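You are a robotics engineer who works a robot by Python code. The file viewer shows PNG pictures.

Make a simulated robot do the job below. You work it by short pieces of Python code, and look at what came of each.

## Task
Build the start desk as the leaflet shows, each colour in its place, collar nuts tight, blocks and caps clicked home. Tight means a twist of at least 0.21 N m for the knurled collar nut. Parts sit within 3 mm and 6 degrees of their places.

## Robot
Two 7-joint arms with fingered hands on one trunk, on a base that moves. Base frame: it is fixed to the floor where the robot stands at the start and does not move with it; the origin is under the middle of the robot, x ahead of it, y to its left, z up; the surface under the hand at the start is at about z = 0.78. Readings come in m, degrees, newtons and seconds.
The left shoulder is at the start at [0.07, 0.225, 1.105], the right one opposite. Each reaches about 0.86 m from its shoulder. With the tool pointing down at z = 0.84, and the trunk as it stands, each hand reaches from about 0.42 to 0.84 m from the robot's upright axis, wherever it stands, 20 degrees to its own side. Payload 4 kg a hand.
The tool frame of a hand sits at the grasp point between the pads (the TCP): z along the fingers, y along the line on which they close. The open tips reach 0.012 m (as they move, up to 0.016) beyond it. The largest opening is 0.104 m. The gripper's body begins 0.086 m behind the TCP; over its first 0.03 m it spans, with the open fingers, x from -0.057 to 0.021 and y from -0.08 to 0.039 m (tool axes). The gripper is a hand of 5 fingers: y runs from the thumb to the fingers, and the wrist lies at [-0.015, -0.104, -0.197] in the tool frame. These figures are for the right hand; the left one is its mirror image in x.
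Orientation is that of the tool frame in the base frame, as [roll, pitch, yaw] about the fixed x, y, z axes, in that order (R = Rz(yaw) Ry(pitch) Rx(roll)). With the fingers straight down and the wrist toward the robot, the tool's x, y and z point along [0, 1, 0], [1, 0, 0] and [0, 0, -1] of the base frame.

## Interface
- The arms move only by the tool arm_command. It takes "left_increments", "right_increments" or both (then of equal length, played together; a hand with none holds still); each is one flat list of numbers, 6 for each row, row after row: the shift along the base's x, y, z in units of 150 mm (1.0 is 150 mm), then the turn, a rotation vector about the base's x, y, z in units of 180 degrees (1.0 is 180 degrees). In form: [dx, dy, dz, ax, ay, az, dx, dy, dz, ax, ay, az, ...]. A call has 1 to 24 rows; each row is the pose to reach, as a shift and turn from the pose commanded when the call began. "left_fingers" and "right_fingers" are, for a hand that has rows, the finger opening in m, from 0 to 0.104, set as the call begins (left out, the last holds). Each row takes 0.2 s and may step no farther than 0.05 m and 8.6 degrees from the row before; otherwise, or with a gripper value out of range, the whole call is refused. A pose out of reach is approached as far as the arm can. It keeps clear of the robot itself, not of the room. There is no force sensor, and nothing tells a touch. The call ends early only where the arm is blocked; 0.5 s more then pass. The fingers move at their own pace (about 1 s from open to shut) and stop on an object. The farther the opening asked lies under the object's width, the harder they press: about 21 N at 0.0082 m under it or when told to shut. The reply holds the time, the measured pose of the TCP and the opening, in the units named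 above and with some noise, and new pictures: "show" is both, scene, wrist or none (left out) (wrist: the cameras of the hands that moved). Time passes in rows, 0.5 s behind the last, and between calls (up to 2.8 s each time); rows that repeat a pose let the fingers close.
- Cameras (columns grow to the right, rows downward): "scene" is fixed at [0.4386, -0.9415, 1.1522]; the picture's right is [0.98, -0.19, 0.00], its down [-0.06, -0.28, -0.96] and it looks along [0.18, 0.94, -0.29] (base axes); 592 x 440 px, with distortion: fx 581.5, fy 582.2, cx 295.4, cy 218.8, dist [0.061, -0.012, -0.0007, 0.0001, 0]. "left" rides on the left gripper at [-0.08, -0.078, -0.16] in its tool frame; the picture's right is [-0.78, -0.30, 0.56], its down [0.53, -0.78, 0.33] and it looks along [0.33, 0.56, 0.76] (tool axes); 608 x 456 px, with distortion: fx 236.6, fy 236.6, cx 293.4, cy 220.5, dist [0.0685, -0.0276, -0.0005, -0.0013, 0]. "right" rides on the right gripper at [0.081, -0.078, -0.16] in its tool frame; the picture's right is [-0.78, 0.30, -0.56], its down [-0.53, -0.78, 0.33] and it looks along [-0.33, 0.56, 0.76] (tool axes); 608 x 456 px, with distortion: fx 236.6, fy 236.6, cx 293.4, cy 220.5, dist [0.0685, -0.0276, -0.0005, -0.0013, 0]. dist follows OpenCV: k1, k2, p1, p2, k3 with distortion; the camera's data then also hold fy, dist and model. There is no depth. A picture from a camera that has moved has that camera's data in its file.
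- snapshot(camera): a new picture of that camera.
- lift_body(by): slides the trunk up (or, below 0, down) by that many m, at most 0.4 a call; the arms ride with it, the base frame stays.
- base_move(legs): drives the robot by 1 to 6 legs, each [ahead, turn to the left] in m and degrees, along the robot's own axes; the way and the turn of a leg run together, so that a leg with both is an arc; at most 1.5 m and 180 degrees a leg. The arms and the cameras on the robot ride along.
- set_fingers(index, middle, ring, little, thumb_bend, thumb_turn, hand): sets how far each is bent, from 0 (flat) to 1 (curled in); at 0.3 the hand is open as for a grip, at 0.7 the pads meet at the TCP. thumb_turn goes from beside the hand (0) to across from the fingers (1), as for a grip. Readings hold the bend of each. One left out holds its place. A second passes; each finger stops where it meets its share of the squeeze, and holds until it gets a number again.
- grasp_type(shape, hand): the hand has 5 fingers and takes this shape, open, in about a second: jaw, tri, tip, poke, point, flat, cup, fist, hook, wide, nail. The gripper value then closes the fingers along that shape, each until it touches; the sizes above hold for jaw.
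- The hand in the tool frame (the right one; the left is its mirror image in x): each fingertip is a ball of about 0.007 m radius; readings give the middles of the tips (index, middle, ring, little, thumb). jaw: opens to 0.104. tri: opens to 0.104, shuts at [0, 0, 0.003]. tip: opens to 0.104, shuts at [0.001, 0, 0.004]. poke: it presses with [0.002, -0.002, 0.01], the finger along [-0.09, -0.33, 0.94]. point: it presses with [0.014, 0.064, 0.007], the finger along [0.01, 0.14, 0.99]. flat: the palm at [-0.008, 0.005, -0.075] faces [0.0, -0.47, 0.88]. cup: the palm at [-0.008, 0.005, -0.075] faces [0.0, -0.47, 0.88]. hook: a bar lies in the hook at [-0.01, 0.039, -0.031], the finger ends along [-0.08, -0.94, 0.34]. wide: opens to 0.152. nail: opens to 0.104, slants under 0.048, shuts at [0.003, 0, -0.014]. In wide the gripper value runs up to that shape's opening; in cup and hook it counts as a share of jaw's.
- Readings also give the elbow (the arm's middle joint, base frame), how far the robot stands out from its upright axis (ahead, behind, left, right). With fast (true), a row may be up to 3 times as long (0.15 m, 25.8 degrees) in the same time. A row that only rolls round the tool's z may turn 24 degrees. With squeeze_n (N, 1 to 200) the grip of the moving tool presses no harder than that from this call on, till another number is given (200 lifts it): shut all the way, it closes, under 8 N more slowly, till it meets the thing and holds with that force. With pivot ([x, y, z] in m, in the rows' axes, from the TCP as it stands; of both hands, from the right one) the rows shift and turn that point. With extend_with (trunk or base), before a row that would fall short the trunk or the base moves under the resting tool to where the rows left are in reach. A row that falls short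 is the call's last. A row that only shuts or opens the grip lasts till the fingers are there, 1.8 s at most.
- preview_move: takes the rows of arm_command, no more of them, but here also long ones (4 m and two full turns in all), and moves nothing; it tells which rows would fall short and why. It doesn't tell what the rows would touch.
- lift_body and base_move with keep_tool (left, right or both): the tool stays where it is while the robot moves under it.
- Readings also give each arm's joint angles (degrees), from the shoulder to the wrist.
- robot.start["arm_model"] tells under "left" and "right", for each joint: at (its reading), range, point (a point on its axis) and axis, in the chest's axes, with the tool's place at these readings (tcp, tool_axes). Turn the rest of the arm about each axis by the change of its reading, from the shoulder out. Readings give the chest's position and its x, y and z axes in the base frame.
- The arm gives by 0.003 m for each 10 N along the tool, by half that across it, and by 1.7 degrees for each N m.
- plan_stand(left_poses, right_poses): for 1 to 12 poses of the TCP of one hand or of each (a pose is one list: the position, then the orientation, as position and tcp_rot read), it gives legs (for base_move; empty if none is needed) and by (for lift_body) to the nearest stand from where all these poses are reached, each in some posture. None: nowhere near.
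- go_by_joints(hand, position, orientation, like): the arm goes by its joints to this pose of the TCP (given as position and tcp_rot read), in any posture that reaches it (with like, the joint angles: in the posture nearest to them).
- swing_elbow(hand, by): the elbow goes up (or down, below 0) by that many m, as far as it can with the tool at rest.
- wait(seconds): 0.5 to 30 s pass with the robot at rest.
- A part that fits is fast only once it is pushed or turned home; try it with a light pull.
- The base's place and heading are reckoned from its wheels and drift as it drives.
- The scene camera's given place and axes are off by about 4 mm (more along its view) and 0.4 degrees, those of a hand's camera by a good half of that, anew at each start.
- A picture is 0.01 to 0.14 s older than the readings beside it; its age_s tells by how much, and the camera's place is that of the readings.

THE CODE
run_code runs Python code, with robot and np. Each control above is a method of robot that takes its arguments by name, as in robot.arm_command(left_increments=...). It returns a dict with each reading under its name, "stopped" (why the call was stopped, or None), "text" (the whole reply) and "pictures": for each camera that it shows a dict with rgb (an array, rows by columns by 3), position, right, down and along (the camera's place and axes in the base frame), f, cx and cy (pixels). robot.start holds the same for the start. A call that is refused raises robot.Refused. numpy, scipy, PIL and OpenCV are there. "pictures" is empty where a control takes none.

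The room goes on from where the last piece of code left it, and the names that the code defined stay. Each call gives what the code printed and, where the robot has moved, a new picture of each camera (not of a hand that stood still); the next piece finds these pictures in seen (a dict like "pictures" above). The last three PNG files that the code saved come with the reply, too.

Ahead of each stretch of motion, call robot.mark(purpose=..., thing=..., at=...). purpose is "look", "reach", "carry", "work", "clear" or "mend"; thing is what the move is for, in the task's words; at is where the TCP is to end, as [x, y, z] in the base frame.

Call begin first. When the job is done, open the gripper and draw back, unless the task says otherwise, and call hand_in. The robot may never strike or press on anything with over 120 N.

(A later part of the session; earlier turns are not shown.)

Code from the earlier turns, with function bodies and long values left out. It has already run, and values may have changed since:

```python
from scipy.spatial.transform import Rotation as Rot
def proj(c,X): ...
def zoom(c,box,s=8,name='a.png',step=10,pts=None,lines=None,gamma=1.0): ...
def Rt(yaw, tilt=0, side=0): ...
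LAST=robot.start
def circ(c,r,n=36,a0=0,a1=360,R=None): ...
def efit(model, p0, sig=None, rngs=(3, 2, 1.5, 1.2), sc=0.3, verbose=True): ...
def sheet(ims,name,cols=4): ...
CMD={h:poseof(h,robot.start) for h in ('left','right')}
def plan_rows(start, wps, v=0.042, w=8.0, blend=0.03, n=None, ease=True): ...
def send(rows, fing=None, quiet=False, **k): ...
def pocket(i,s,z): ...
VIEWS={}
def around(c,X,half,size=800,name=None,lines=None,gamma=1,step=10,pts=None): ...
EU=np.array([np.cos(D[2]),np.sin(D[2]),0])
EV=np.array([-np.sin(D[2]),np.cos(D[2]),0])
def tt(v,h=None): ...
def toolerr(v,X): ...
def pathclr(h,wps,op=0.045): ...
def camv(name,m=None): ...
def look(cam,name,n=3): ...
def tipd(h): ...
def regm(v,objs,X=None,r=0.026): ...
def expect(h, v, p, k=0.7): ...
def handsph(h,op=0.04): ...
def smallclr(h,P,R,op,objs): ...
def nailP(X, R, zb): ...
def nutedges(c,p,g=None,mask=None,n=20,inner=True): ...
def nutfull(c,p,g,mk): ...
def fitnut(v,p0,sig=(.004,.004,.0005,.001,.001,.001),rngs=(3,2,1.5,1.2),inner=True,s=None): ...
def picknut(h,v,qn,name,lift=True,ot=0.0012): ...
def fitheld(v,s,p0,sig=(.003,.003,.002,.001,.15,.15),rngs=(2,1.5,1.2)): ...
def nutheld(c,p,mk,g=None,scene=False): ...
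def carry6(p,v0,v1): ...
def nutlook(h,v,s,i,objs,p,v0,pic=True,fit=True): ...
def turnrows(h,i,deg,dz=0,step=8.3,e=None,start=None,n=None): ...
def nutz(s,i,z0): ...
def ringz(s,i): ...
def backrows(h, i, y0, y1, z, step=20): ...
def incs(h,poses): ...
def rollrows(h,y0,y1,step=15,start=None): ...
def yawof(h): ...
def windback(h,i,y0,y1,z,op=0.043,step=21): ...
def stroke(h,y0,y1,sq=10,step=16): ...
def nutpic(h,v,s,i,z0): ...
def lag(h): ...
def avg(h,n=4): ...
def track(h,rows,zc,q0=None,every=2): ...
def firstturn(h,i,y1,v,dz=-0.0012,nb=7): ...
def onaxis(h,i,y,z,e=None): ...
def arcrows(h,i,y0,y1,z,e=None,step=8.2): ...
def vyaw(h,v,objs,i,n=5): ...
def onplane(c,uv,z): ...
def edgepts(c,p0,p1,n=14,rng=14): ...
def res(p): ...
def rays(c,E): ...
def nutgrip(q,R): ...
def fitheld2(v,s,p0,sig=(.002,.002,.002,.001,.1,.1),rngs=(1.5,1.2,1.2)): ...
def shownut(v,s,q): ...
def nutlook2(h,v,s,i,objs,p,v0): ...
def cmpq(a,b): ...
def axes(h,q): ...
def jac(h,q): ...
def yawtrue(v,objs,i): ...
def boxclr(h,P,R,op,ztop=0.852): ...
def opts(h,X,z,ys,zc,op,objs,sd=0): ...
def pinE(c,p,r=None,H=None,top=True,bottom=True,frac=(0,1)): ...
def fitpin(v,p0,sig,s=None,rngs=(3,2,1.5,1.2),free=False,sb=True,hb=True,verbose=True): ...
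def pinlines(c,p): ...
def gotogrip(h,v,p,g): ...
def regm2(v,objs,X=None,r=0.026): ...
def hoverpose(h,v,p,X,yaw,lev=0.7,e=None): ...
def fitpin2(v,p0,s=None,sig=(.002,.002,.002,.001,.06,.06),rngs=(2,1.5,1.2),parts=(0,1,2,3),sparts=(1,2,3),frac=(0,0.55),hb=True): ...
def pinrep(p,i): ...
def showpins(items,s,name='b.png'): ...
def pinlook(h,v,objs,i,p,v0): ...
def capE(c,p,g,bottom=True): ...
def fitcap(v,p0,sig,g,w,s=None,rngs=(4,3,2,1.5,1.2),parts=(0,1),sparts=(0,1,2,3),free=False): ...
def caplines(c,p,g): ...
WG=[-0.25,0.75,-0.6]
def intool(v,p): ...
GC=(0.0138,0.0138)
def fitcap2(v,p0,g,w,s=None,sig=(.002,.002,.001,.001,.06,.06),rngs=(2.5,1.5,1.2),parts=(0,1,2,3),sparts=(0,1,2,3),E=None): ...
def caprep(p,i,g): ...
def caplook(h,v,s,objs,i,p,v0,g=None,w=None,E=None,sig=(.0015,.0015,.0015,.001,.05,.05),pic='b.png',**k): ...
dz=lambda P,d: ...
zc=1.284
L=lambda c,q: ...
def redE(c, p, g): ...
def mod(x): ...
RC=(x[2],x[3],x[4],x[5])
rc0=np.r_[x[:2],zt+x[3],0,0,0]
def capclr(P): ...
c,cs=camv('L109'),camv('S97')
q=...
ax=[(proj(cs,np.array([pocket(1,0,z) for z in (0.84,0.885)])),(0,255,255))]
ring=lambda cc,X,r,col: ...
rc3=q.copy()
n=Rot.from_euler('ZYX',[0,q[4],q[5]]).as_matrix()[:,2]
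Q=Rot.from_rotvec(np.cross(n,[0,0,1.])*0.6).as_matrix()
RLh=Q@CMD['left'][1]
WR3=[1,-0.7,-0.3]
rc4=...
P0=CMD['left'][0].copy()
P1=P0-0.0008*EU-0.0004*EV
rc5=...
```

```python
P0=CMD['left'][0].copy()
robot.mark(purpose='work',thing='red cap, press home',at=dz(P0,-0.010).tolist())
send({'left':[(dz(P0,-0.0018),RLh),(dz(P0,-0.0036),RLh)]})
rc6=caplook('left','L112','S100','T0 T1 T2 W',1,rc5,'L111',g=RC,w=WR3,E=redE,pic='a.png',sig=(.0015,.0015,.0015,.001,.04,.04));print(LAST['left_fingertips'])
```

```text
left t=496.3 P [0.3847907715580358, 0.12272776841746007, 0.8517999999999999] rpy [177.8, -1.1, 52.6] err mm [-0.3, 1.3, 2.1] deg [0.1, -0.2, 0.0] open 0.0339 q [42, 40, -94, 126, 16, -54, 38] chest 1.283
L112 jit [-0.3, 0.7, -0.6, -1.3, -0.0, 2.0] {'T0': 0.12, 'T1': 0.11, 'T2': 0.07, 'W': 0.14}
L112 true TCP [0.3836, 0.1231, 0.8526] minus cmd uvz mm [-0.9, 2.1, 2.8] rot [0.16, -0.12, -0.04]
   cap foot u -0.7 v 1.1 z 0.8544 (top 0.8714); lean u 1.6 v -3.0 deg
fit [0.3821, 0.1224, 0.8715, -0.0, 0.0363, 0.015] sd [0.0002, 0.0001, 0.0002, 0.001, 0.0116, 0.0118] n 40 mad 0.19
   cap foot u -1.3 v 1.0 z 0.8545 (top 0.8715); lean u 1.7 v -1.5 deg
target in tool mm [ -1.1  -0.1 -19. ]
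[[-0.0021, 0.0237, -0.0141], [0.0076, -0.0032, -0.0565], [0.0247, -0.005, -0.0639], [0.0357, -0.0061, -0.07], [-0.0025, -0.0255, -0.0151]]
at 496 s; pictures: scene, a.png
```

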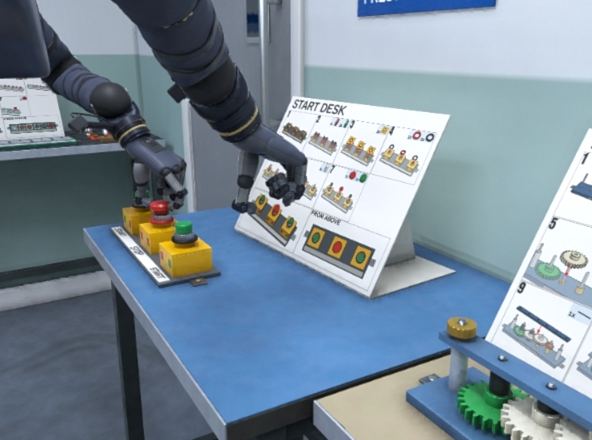

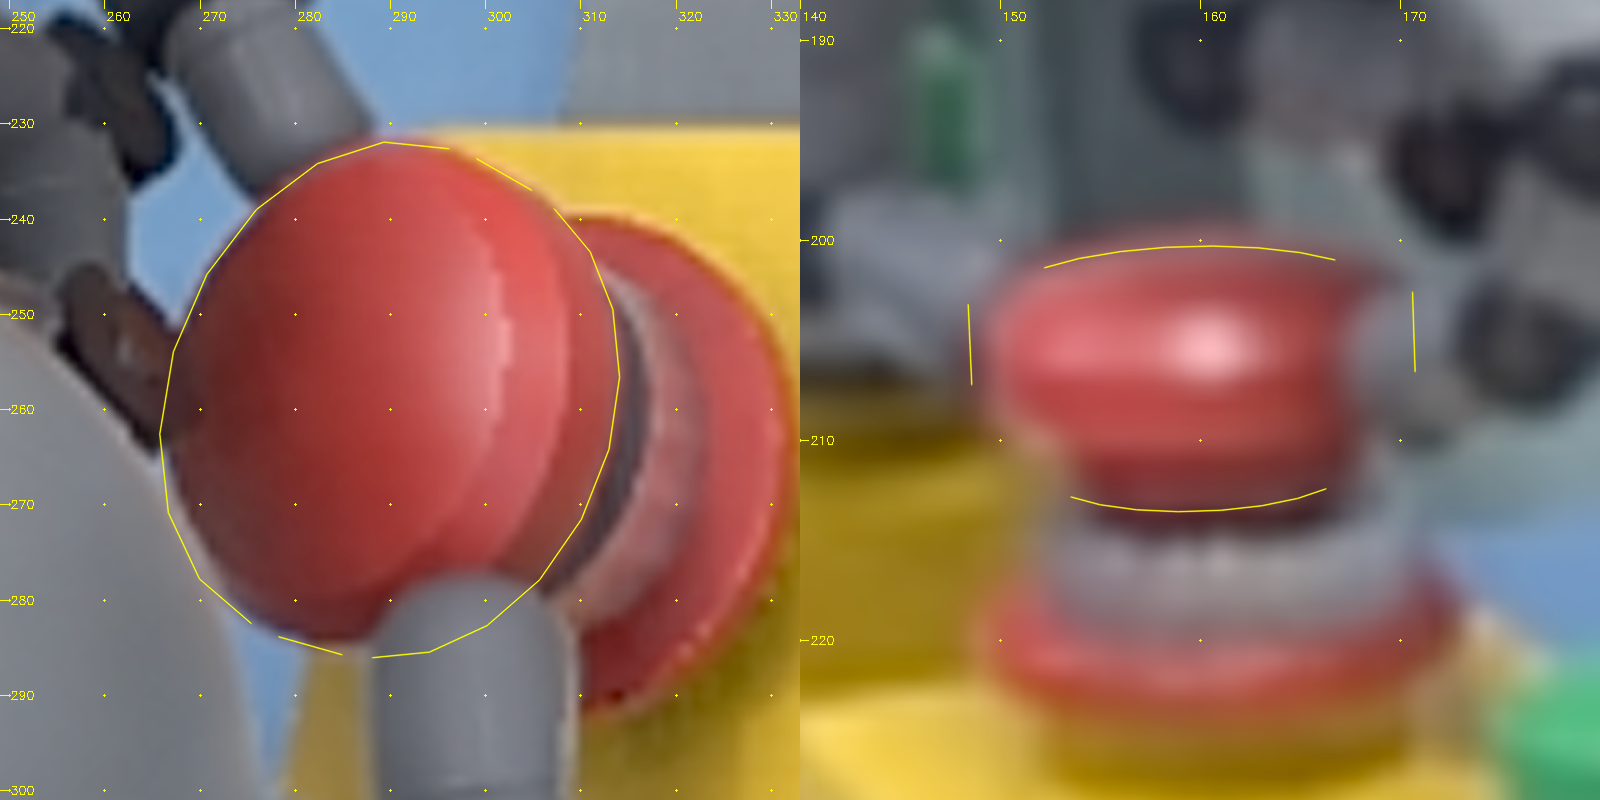

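```python
P0=CMD['left'][0].copy();PM0=P0+0.0006*EU-0.0006*EV
send({'left':[(dz(PM0,d),RLh) for d in (0,-0.0022,-0.0045,-0.0068)]},{'left':0.0},squeeze_n=14)
rc7=caplook('left','L113','S101','T0 T1 T2 W',1,rc6,'L112',g=RC,w=WR3,E=redE,pic='a.png',sig=(.0015,.0015,.002,.001,.04,.04),rngs=(3,2,1.2));print(LAST['left_fingertips'])
```

```text
left t=497.3 P [0.38548085726698905, 0.12172090114006023, 0.8481999999999998] rpy [177.5, -1.0, 52.5] err mm [-0.4, 0.7, 5.3] deg [-0.2, -0.4, -0.1] open 0.034 q [41, 39, -94, 126, 15, -53, 38] chest 1.284
L113 jit [0.0, 0.2, -2.1, -1.0, 1.2, 1.0] {'T0': 0.17, 'T1': 0.12, 'T2': 0.1, 'W': 0.16}
L113 true TCP [0.3841, 0.1224, 0.8492] minus cmd uvz mm [-1.3, 1.9, 6.3] rot [-0.02, -0.41, -0.17]
   cap foot u -1.1 v 0.2 z 0.8512 (top 0.8682); lean u 1.5 v -1.2 deg
fit [0.3825, 0.1221, 0.8699, -0.0, -0.001, 0.0511] sd [0.0002, 0.0001, 0.0002, 0.001, 0.0121, 0.0124] n 37 mad 0.20
   cap foot u -0.2 v 0.9 z 0.8528 (top 0.8699); lean u -1.0 v -2.8 deg
target in tool mm [ -0.8  -0.2 -20.7]
[[-0.0024, 0.0231, -0.0145], [0.0077, -0.0027, -0.0575], [0.0249, -0.0038, -0.0637], [0.0377, -0.0054, -0.0701], [-0.0018, -0.0256, -0.016]]
at 497 s; pictures: scene, left, a.png
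```

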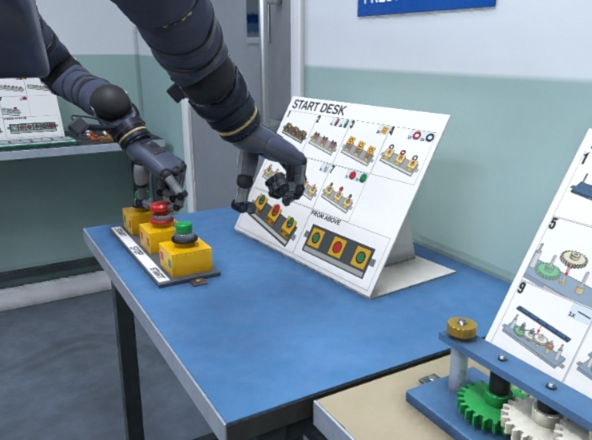

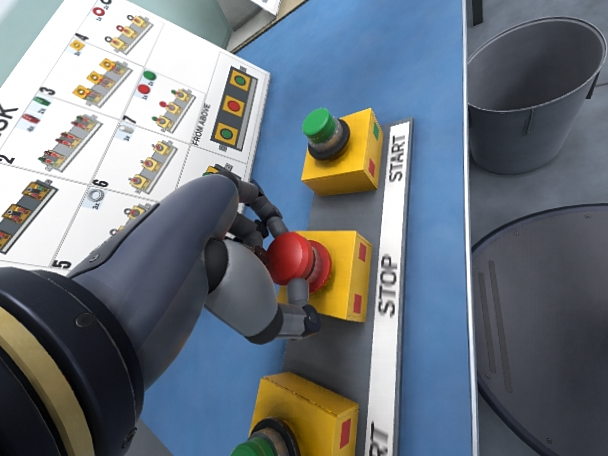

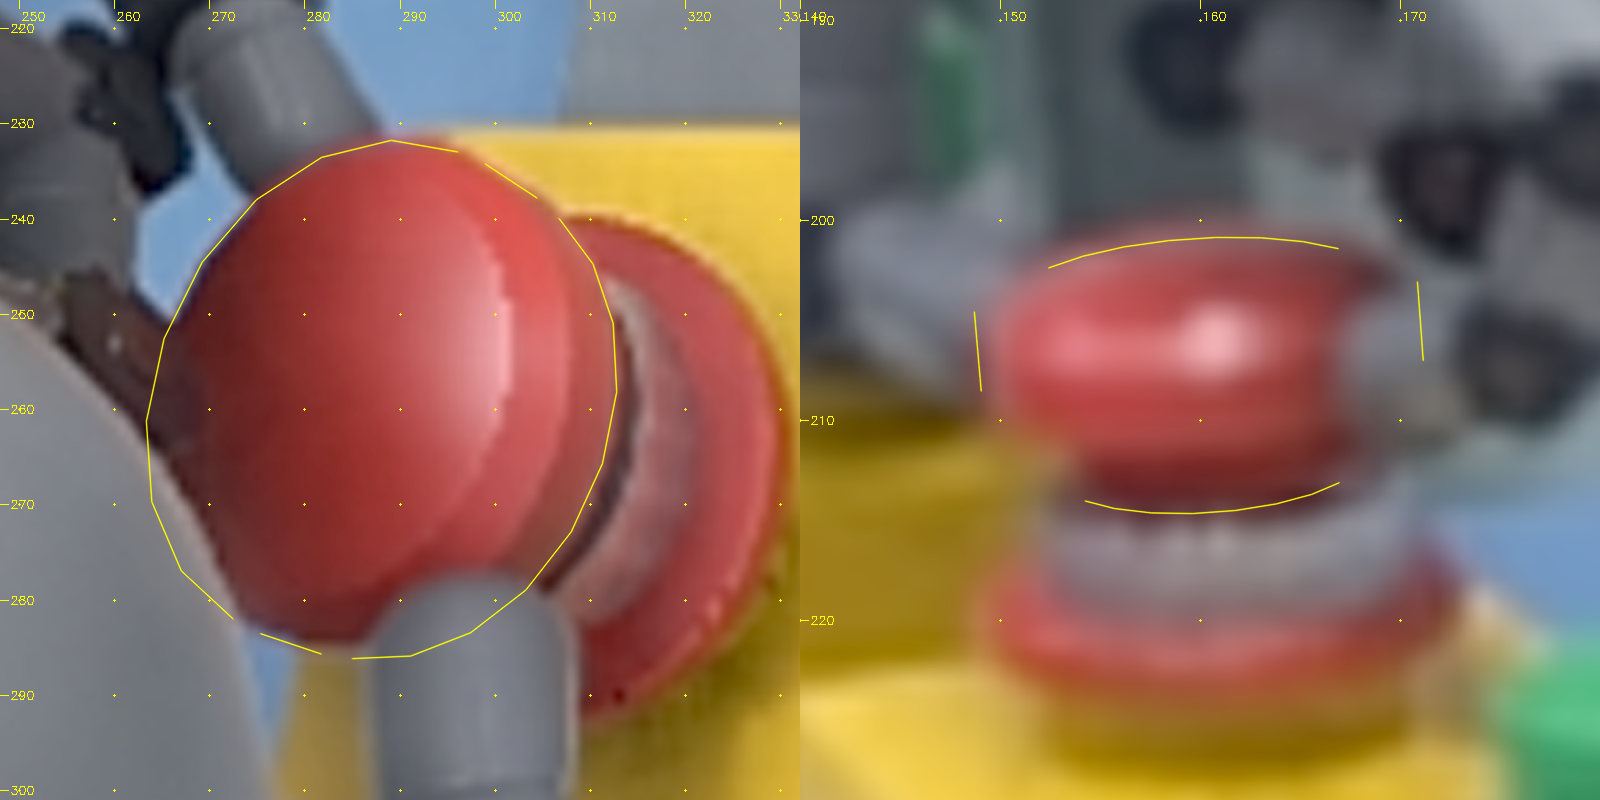

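```python
send({'left':[(dz(PM0,-0.0088),RLh)]})
rc8=caplook('left','L114','S102','T0 T1 T2 W',1,rc7,'L113',g=RC,w=WR3,E=redE,pic='a.png',sig=(.0015,.0015,.002,.001,.04,.04),rngs=(3,2,1.2));print(LAST['left_fingertips'])
```

```text
left t=497.6 P [0.38538679022253886, 0.12232185986671991, 0.8486999999999999] rpy [177.6, -1.1, 52.5] err mm [-0.5, 1.3, 7.8] deg [-0.0, -0.4, -0.1] open 0.0344 q [41, 39, -94, 126, 15, -53, 38] chest 1.285
L114 jit [0.0, -0.6, -0.8, 0.3, 0.7, 2.0] {'T0': 0.17, 'T1': 0.15, 'T2': 0.09, 'W': 0.17}
L114 true TCP [0.3836, 0.1225, 0.8481] minus cmd uvz mm [-1.7, 2.1, 7.2] rot [-0.1, -0.42, -0.18]
   cap foot u -0.7 v 1.2 z 0.8517 (top 0.8688); lean u -1.0 v -2.7 deg
fit [0.3821, 0.1223, 0.8693, -0.0, 0.0071, 0.0783] sd [0.0002, 0.0001, 0.0002, 0.001, 0.0138, 0.0138] n 36 mad 0.21
   cap foot u -0.5 v 1.7 z 0.8523 (top 0.8693); lean u -1.1 v -4.4 deg
target in tool mm [ -0.7  -0.1 -21.2]
[[-0.0024, 0.0231, -0.0145], [0.0075, -0.0026, -0.0593], [0.0249, -0.0038, -0.0637], [0.0377, -0.0054, -0.0701], [-0.0018, -0.0256, -0.016]]
at 498 s; pictures: scene, a.png
```

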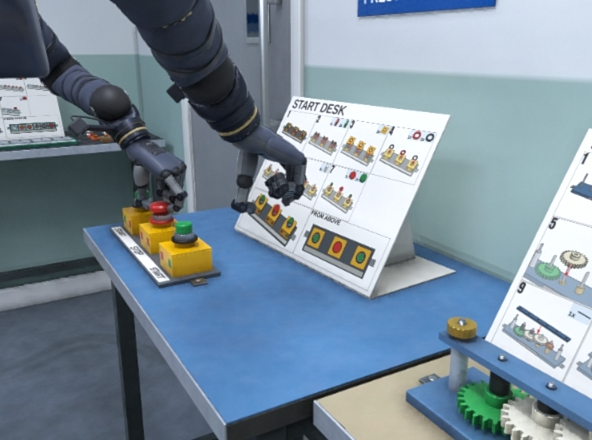

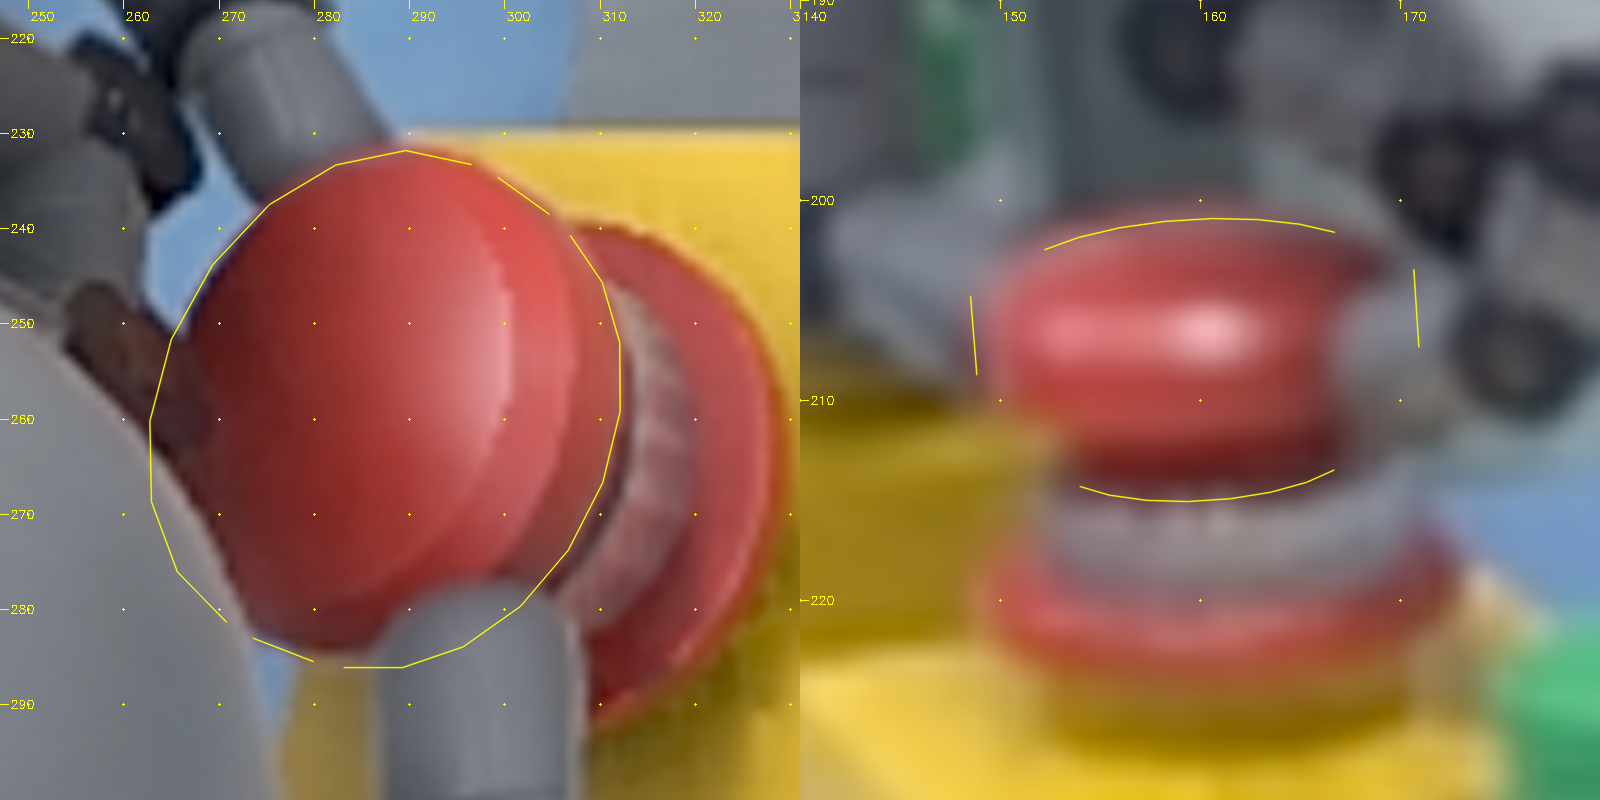

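```python
robot.mark(purpose='work',thing='red cap, light pull',at=dz(PM0,0.003).tolist())
send({'left':[(dz(PM0,d),RLh) for d in (-0.003,-0.0015,0.001,0.003)]},{'left':0.0},squeeze_n=3)
look('left','L115',4);regm('L115','T0 T1 T2 W',pocket(1,0,0.855),0.026);tt('L115');look('scene','S103',6)
q=fitcap2('L115',np.r_[rc8[:3]+[0,0,0.001],0,0,0],RC,WR3,'S103',sig=(.0015,.0015,.003,.001,.04,.04),E=redE,rngs=(3.5,2,1.2));caprep(q,1,RC);toolerr('L115',q[:3]);rc9=q
c,cs=camv('L115'),camv('S103')
sheet([around(camv('S102'),rc8[:3]-[0,0,0.012],20,size=640,gamma=0.7),around(cs,rc8[:3]-[0,0,0.012],20,size=640,gamma=0.7),around(c,q[:3]-[0,0,0.008],42,size=640,gamma=0.7,lines=L(c,q))],'a.png',3);print(LAST['left_fingertips'])
```

```text
left t=498.9 P [0.38559764859735957, 0.12341983015127592, 0.8519999999999999] rpy [178.0, -1.2, 52.5] err mm [-0.3, 2.4, -0.7] deg [0.3, -0.1, -0.1] open 0.0339 q [43, 39, -94, 126, 15, -54, 39] chest 1.283
L115 jit [0.0, 1.0, -0.5, -1.4, 1.0, 1.9] {'T0': 0.13, 'T1': 0.11, 'T2': 0.1, 'W': 0.16}
L115 true TCP [0.3833, 0.1229, 0.8517] minus cmd uvz mm [-1.8, 2.6, -1.0] rot [0.32, -0.04, -0.14]
fit [0.382, 0.1218, 0.8699, 0.0, 0.0351, 0.058] sd [0.0002, 0.0001, 0.0002, 0.001, 0.0126, 0.0136] n 36 mad 0.20
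   cap foot u -1.3 v 1.1 z 0.8529 (top 0.8699); lean u 0.8 v -3.8 deg
target in tool mm [ -1.3   0.3 -18.2]
[[-0.0024, 0.0243, -0.013], [0.0082, -0.0033, -0.0556], [0.0255, -0.0051, -0.0628], [0.0366, -0.0054, -0.0684], [-0.0021, -0.026, -0.0148]]
at 499 s; pictures: scene, left, a.png
```

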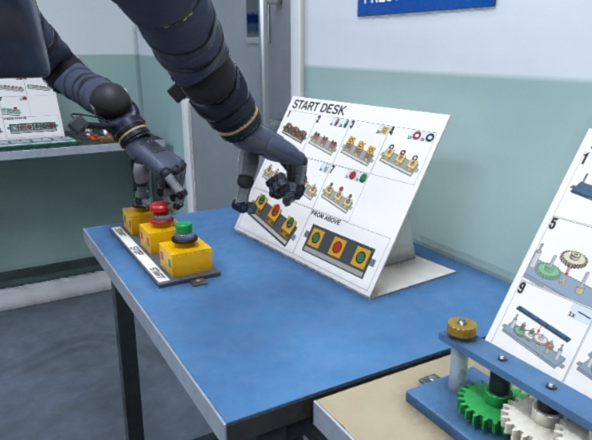

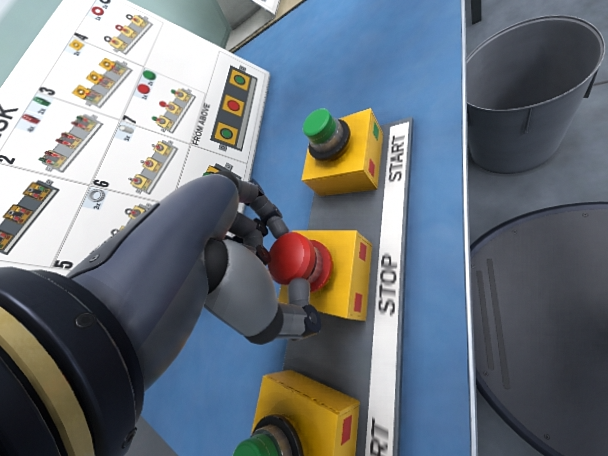

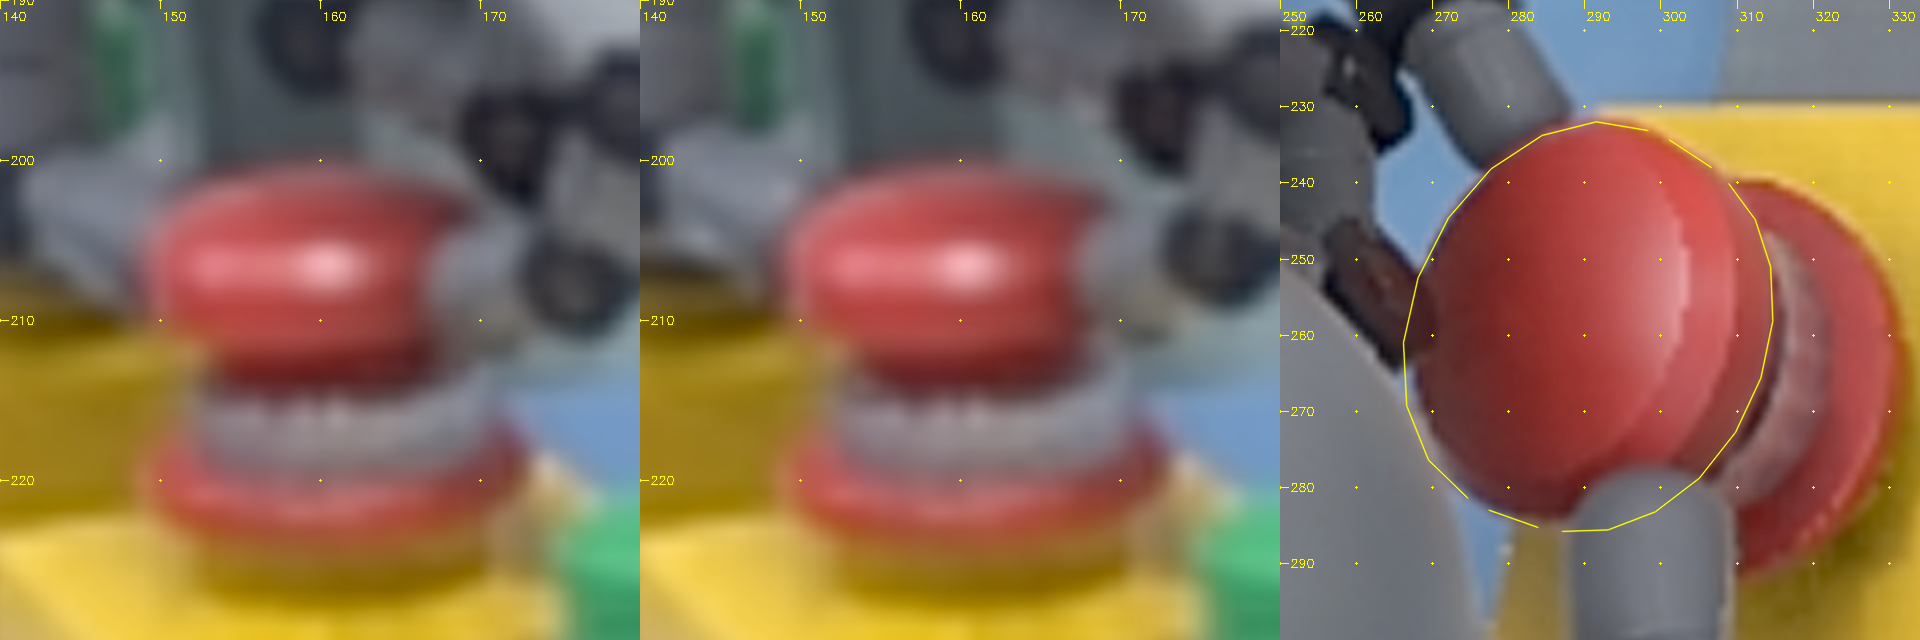

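```python
P0=CMD['left'][0].copy()
for Pe,y in (((0.43,0.25,0.93),60),((0.42,0.28,0.93),62),((0.42,0.31,0.93),65)):
    w=[(dz(P0,0.034),RLh),(np.array(Pe),Rt(y))];st=(dz(P0,-0.0015),RLh)
    rows=plan_rows(st,w,blend=0.02);fine=plan_rows(st,w,v=0.008,w=2,blend=0.02)
    print(Pe,len(rows),[boxclr('left',P,R,0.048,0.87) for P,R in fine[2::3]]);pathclr('left',w,0.048);track('left',rows,zc,every=3)
```

```text
(0.43, 0.25, 0.93) 6 [[0.059, 0.009, 0.061], [0.06, 0.026, 0.075], [0.051, 0.037, 0.097], [0.048, 0.05, 0.121], [0.052, 0.068, 0.143], [0.059, 0.088, 0.164], [0.068, 0.11, 0.186], [0.078, 0.128, 0.204]]
min clearance {'leaf': (0.117, 2), 'belt': (0.551, 4), 'wall': (0.303, 12)}
([35, 40, -84, 129, 19, -58, 31], np.float64(0.049), 0.159, 0.558)
([36, 49, -69, 131, 37, -58, 22], np.float64(0.104), 0.133, 0.612)
([34, 53, -60, 128, 46, -59, 15], np.float64(0.138), 0.124, 0.643)
(0.42, 0.28, 0.93) 6 [[0.059, 0.009, 0.061], [0.059, 0.026, 0.076], [0.049, 0.035, 0.098], [0.044, 0.047, 0.122], [0.047, 0.064, 0.144], [0.051, 0.084, 0.166], [0.059, 0.106, 0.188], [0.071, 0.128, 0.211], [0.083, 0.147, 0.23]]
min clearance {'leaf': (0.126, 2), 'belt': (0.551, 4), 'wall': (0.304, 12)}
([36, 40, -84, 129, 20, -58, 31], np.float64(0.048), 0.161, 0.559)
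([31, 52, -64, 131, 38, -57, 19], np.float64(0.106), 0.138, 0.632)
([37, 60, -63, 129, 48, -53, 16], np.float64(0.14), 0.13, 0.674)
(0.42, 0.31, 0.93) 7 [[0.059, 0.009, 0.061], [0.059, 0.026, 0.075], [0.048, 0.033, 0.098], [0.042, 0.045, 0.121], [0.043, 0.061, 0.143], [0.046, 0.081, 0.164], [0.053, 0.102, 0.186], [0.063, 0.124, 0.209], [0.078, 0.146, 0.232], [0.095, 0.166, 0.255]]
min clearance {'leaf': (0.128, 2), 'belt': (0.551, 4), 'wall': (0.295, 12)}
([36, 40, -84, 129, 20, -58, 31], np.float64(0.049), 0.16, 0.559)
([30, 52, -65, 132, 36, -57, 20], np.float64(0.099), 0.14, 0.63)
([31, 62, -55, 127, 51, -52, 13], np.float64(0.154), 0.135, 0.701)
([31, 62, -55, 127, 51, -52, 13], np.float64(0.154), 0.135, 0.701)
at 499 s; pictures: none, as the robot has not moved
```

```python
Pe=np.array([0.42,0.29,0.935]);st=(dz(P0,-0.001)+0.0008*EU-0.0008*EV,RLh)
w=[(dz(st[0],0.036),RLh),(Pe,Rt(63))]
robot.mark(purpose='clear',thing='red cap',at=Pe.tolist())
send({'left':[st,st]+plan_rows(st,w,v=0.036,blend=0.02)},{'left':0.048})
look('left','L116',6);look('scene','S104',8);look('right','R123',6)
regm('L116','T0 T1 T2 W');c,cs=camv('L116'),camv('S104')
sheet([around(c,pocket(1,0,0.83),170,size=1000,gamma=0.85),around(cs,pocket(1,0,0.825)+[0.01,-0.02,0],65,size=1000,gamma=0.85)],'a.png',2)
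```

```text
left t=501.7 P [0.4205707043081237, 0.2925825487811554, 0.9356999999999999] rpy [179.9, 0.3, 63.6] err mm [0.6, 2.6, 0.7] deg [-0.3, 0.0, 0.0] open 0.0484 q [60, 64, -88, 129, 48, -44, 26] chest 1.282
L116 jit [0.4, -0.1, 0.1, 1.0, 2.4, 0.0] {'T0': 0.25, 'T1': 0.15, 'T2': 0.11, 'W': 0.2}
at 502 s; pictures: scene, left, a.png
```

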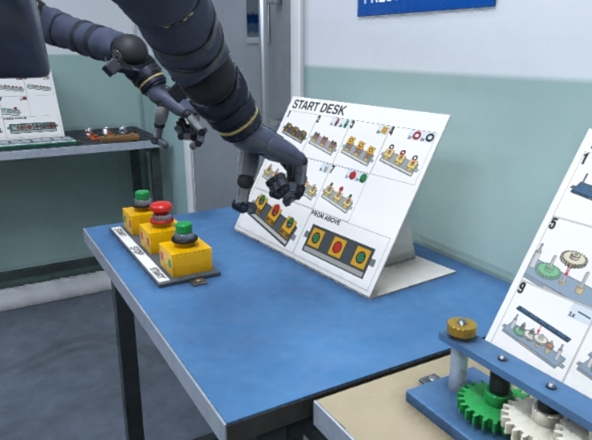

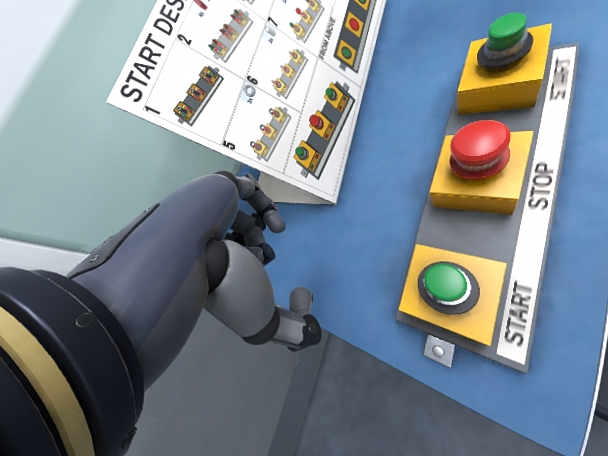

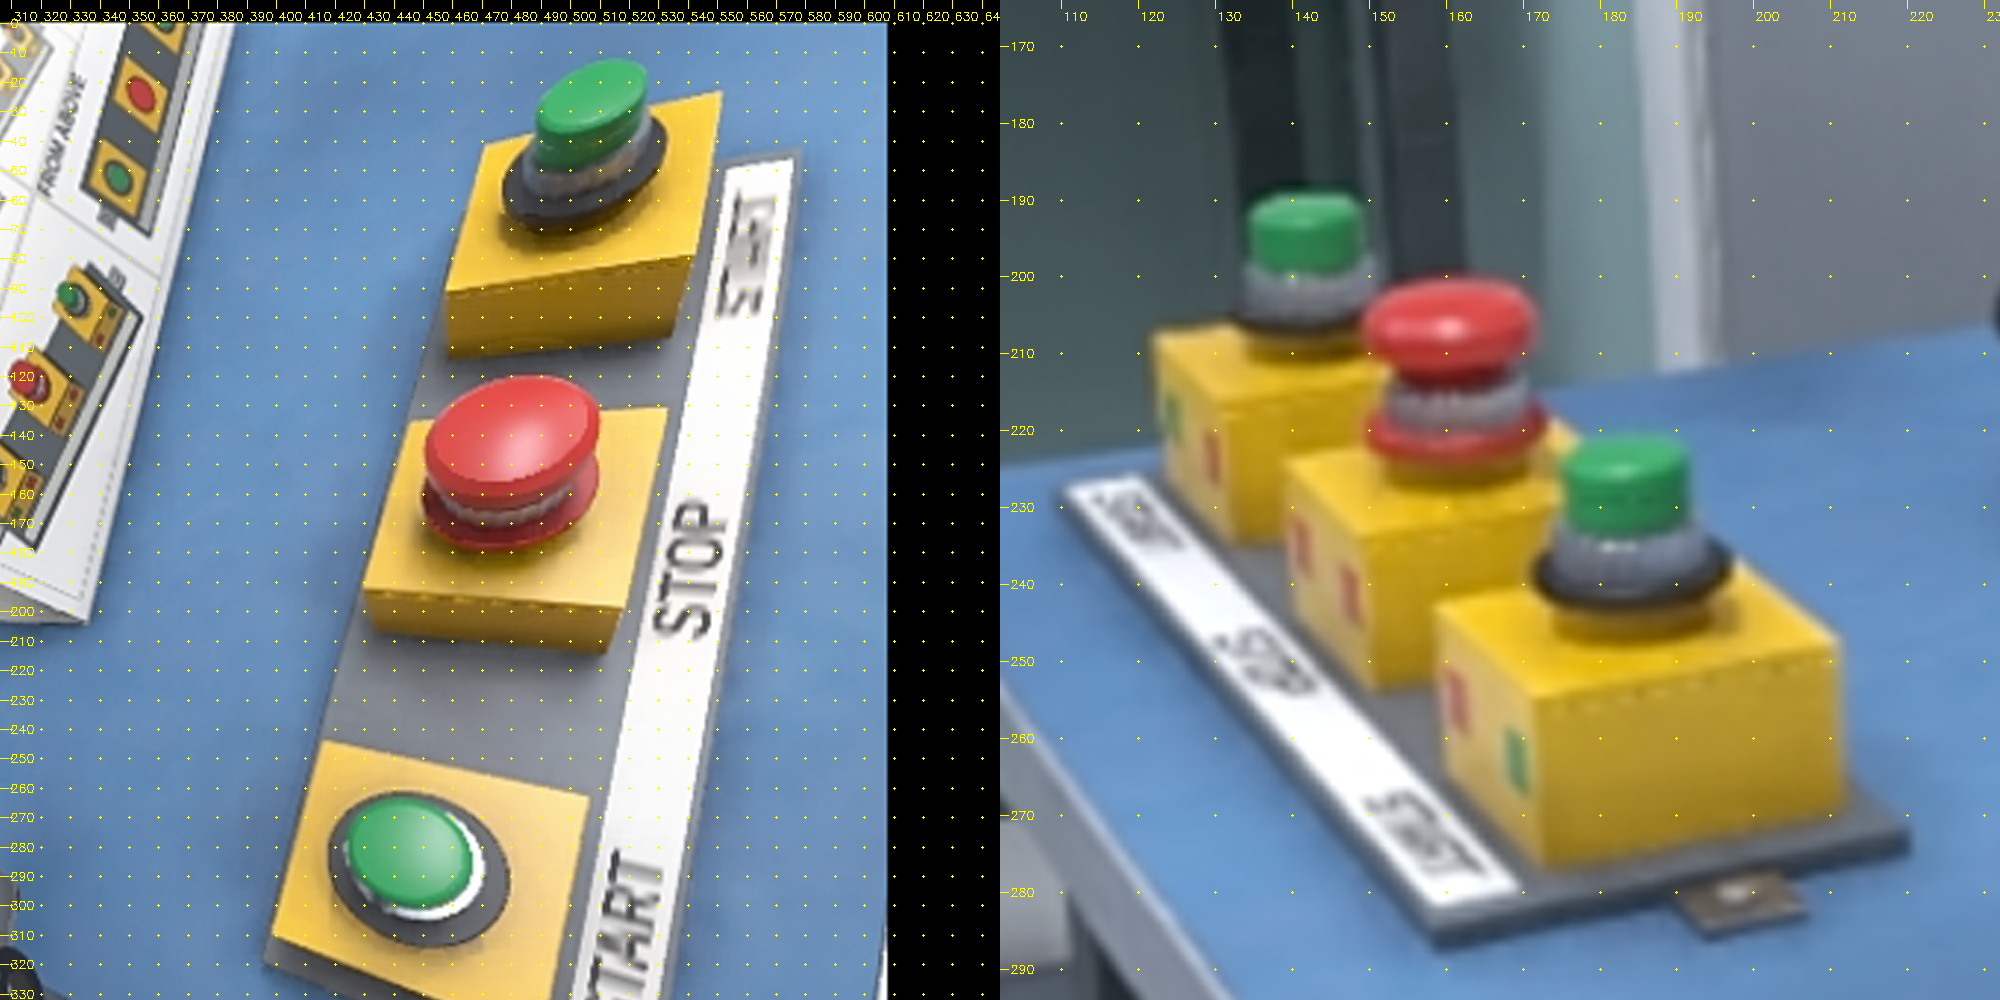

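```python
o=lambda w:dict(w=w,sign=1,thr=4)
res=[]
for i,(g,E,w) in enumerate(((GC,capE,WG),(RC,redE,WR3),(GC,capE,WG))):
    p0=np.r_[pocket(i,0,0.852+g[1]),0,0,0]
    q=efit(lambda p:[(c,e,o(w)) for e in E(c,p,g)]+[(cs,e,o(w)) for e in E(cs,p,g)],p0,(.002,.002,.002,.001,.03,.03),rngs=(2.5,1.5,1.2));caprep(q,i,g);res.append(q)
a=zoom(camv('L109'),(120,40,280,200),5,None,step=1000)[:800,:800]
b=zoom(camv('S104'),(240,180,400,290),6,None,step=1000)
b=np.pad(b,((0,max(0,800-b.shape[0])),(0,0),(0,0)))[:800]
d=zoom(camv('L116'),(280,70,370,190),6.66,None,step=1000);d=np.pad(d,((0,max(0,800-d.shape[0])),(0,0),(0,0)))[:800]
from PIL import Image
Image.fromarray(np.hstack([b,d]).astype(np.uint8)).save('b.png')
```

```text
fit [0.343, 0.2403, 0.8657, -0.0, 0.0116, 0.0037] sd [0.0001, 0.0001, 0.0002, 0.001, 0.0112, 0.0101] n 68 mad 0.17
   cap foot u -0.0 v -0.2 z 0.8519 (top 0.8657); lean u 0.6 v -0.4 deg
fit [0.3824, 0.1234, 0.8704, -0.0, -0.001, 0.0372] sd [0.0001, 0.0001, 0.0002, 0.001, 0.0134, 0.01] n 59 mad 0.22
   cap foot u 0.1 v 1.9 z 0.8533 (top 0.8704); lean u -0.7 v -2.0 deg
fit [0.423, 0.0039, 0.8661, -0.0, -0.0041, 0.0025] sd [0.0001, 0.0002, 0.0002, 0.001, 0.0132, 0.0145] n 63 mad 0.28
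   cap foot u -0.0 v 0.2 z 0.8523 (top 0.8661); lean u -0.3 v -0.1 deg
at 502 s; pictures: b.png
```

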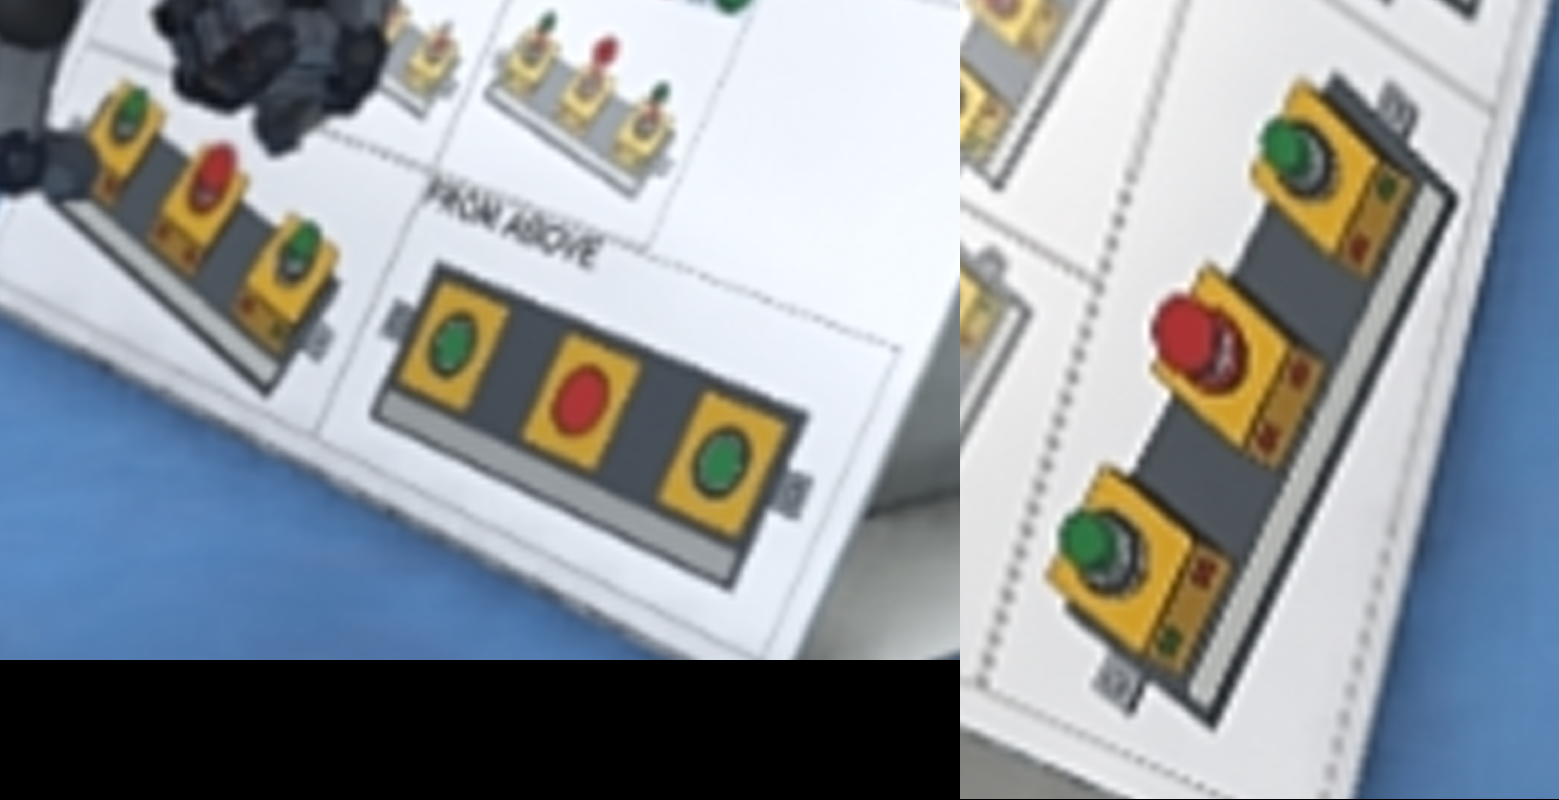

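```python
pn=np.r_[pocket(1,0,0.852+RC[1]),0,0,0]
Lc=lambda cc,q,col:[(proj(cc,e[0]),col) for e in redE(cc,q,RC)]
s94=camv('S94')
sheet([around(c,pn[:3]-[0,0,0.012],40,size=660,gamma=0.8,lines=Lc(c,pn,(0,255,255))+[ring(c,pocket(1,0,0.851),0.0165,(0,255,0))],step=1000),
       around(cs,pn[:3]-[0,0,0.012],18,size=660,gamma=0.8,lines=Lc(cs,pn,(0,255,255)),step=1000),
       around(s94,rc0[:3]-[0,0,0.012],18,size=660,gamma=0.8,lines=Lc(s94,rc0,(0,255,255)),step=1000)],'a.png',3)
for nm,ps,w in (('hand far+sides',(0,2,3),[1,-1,0]),):
    q=efit(lambda p:[(c,redE(c,p,RC)[j],o(w)) for j in ps]+[(cs,redE(cs,p,RC)[j],o(w)) for j in (0,2,3)],pn,(.002,.002,.002,.001,.001,.001),rngs=(2.5,1.5,1.2));caprep(q,1,RC)
q=efit(lambda p:[(s94,redE(s94,p,RC)[j],o([1,-1,0])) for j in (0,2,3)]+[(camv('L106'),redE(camv('L106'),p,RC)[j],o([1,-1,0])) for j in (0,1,2,3)],rc0,(.002,.002,.002,.001,.001,.001),rngs=(2.5,1.5,1.2));print((q-rc0)[:3]*1e3)
```

```text
fit [0.3822, 0.1238, 0.8703, 0.0, -0.0, 0.0002] sd [0.0001, 0.0002, 0.0002, 0.001, 0.001, 0.001] n 46 mad 0.31
   cap foot u -0.2 v 1.8 z 0.8533 (top 0.8703); lean u -0.0 v -0.0 deg
fit [0.4891, 0.1195, 0.7977, 0.0, 0.0001, 0.0001] sd [0.0001, 0.0001, 0.0002, 0.001, 0.001, 0.001] n 56 mad 0.23
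[ 0.15055888 -0.13978976 -0.43584336]
at 502 s; pictures: a.png
```

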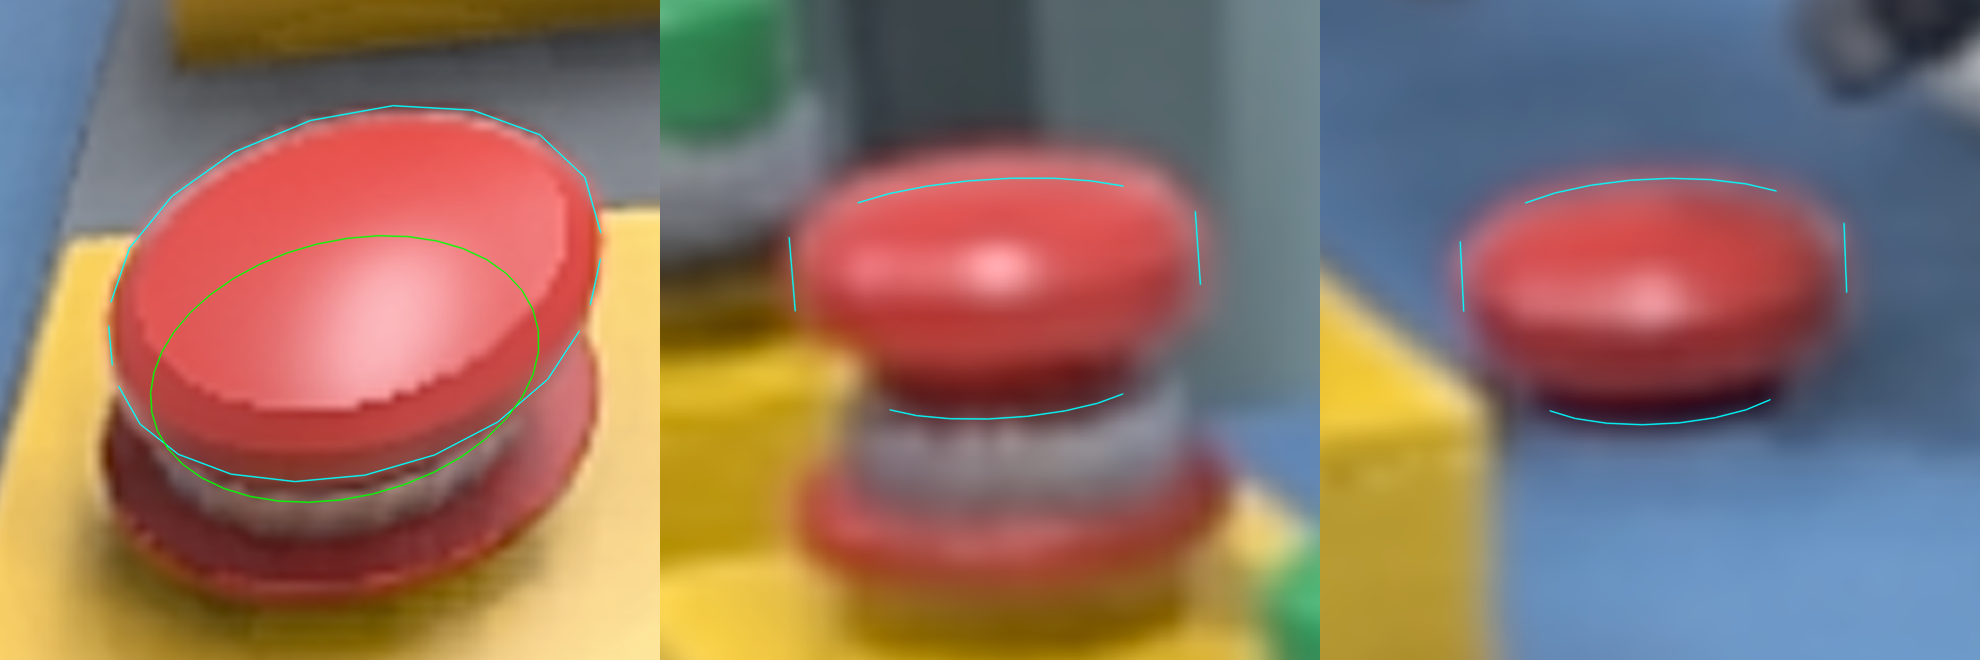

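```python
def edgeY(v,x0,x1,y0,y1):
    I=VIEWS[v]['rgb'].astype(float);s=(I[y0:y1,x0:x1,0]-I[y0:y1,x0:x1,1]).mean(1);g=np.clip(np.diff(s),0,None)**2
    return y0+0.5+(g*np.arange(len(g))).sum()/g.sum()
for v,t in (('S100','started'),('S101','15 N'),('S102','21 N'),('S103','pulled'),('S104','released')):
    print(v,t,'top edge y %.2f'%edgeY(v,155,162,196,205))
sheet([around(camv(v),pn[:3]-[0,0,0.012],16,size=480,gamma=0.8,step=1000) for v in ('S100','S102','S103','S104')],'a.png',4)
```

```text
S100 started top edge y 200.35
S101 15 N top edge y 201.07
S102 21 N top edge y 201.17
S103 pulled top edge y 201.06
S104 released top edge y 200.76
at 502 s; pictures: a.png
```

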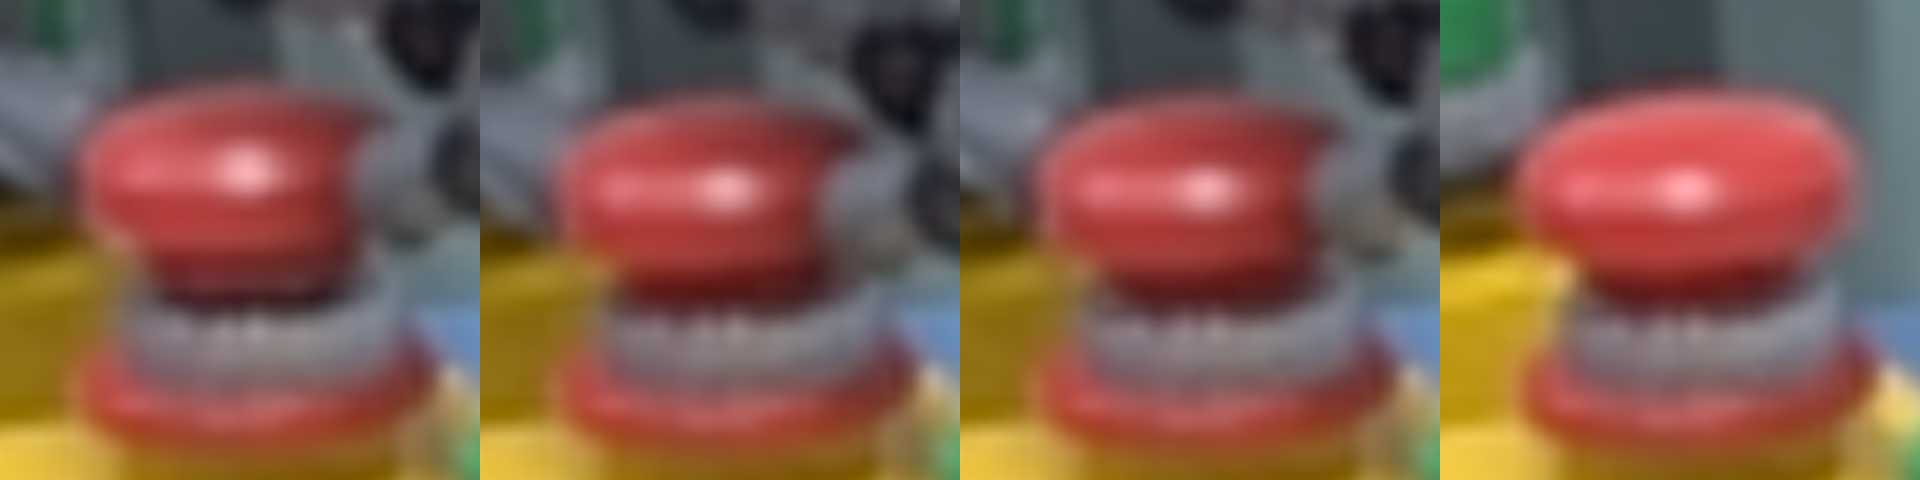

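Request:
hand_in()

```text
Handed in.
```

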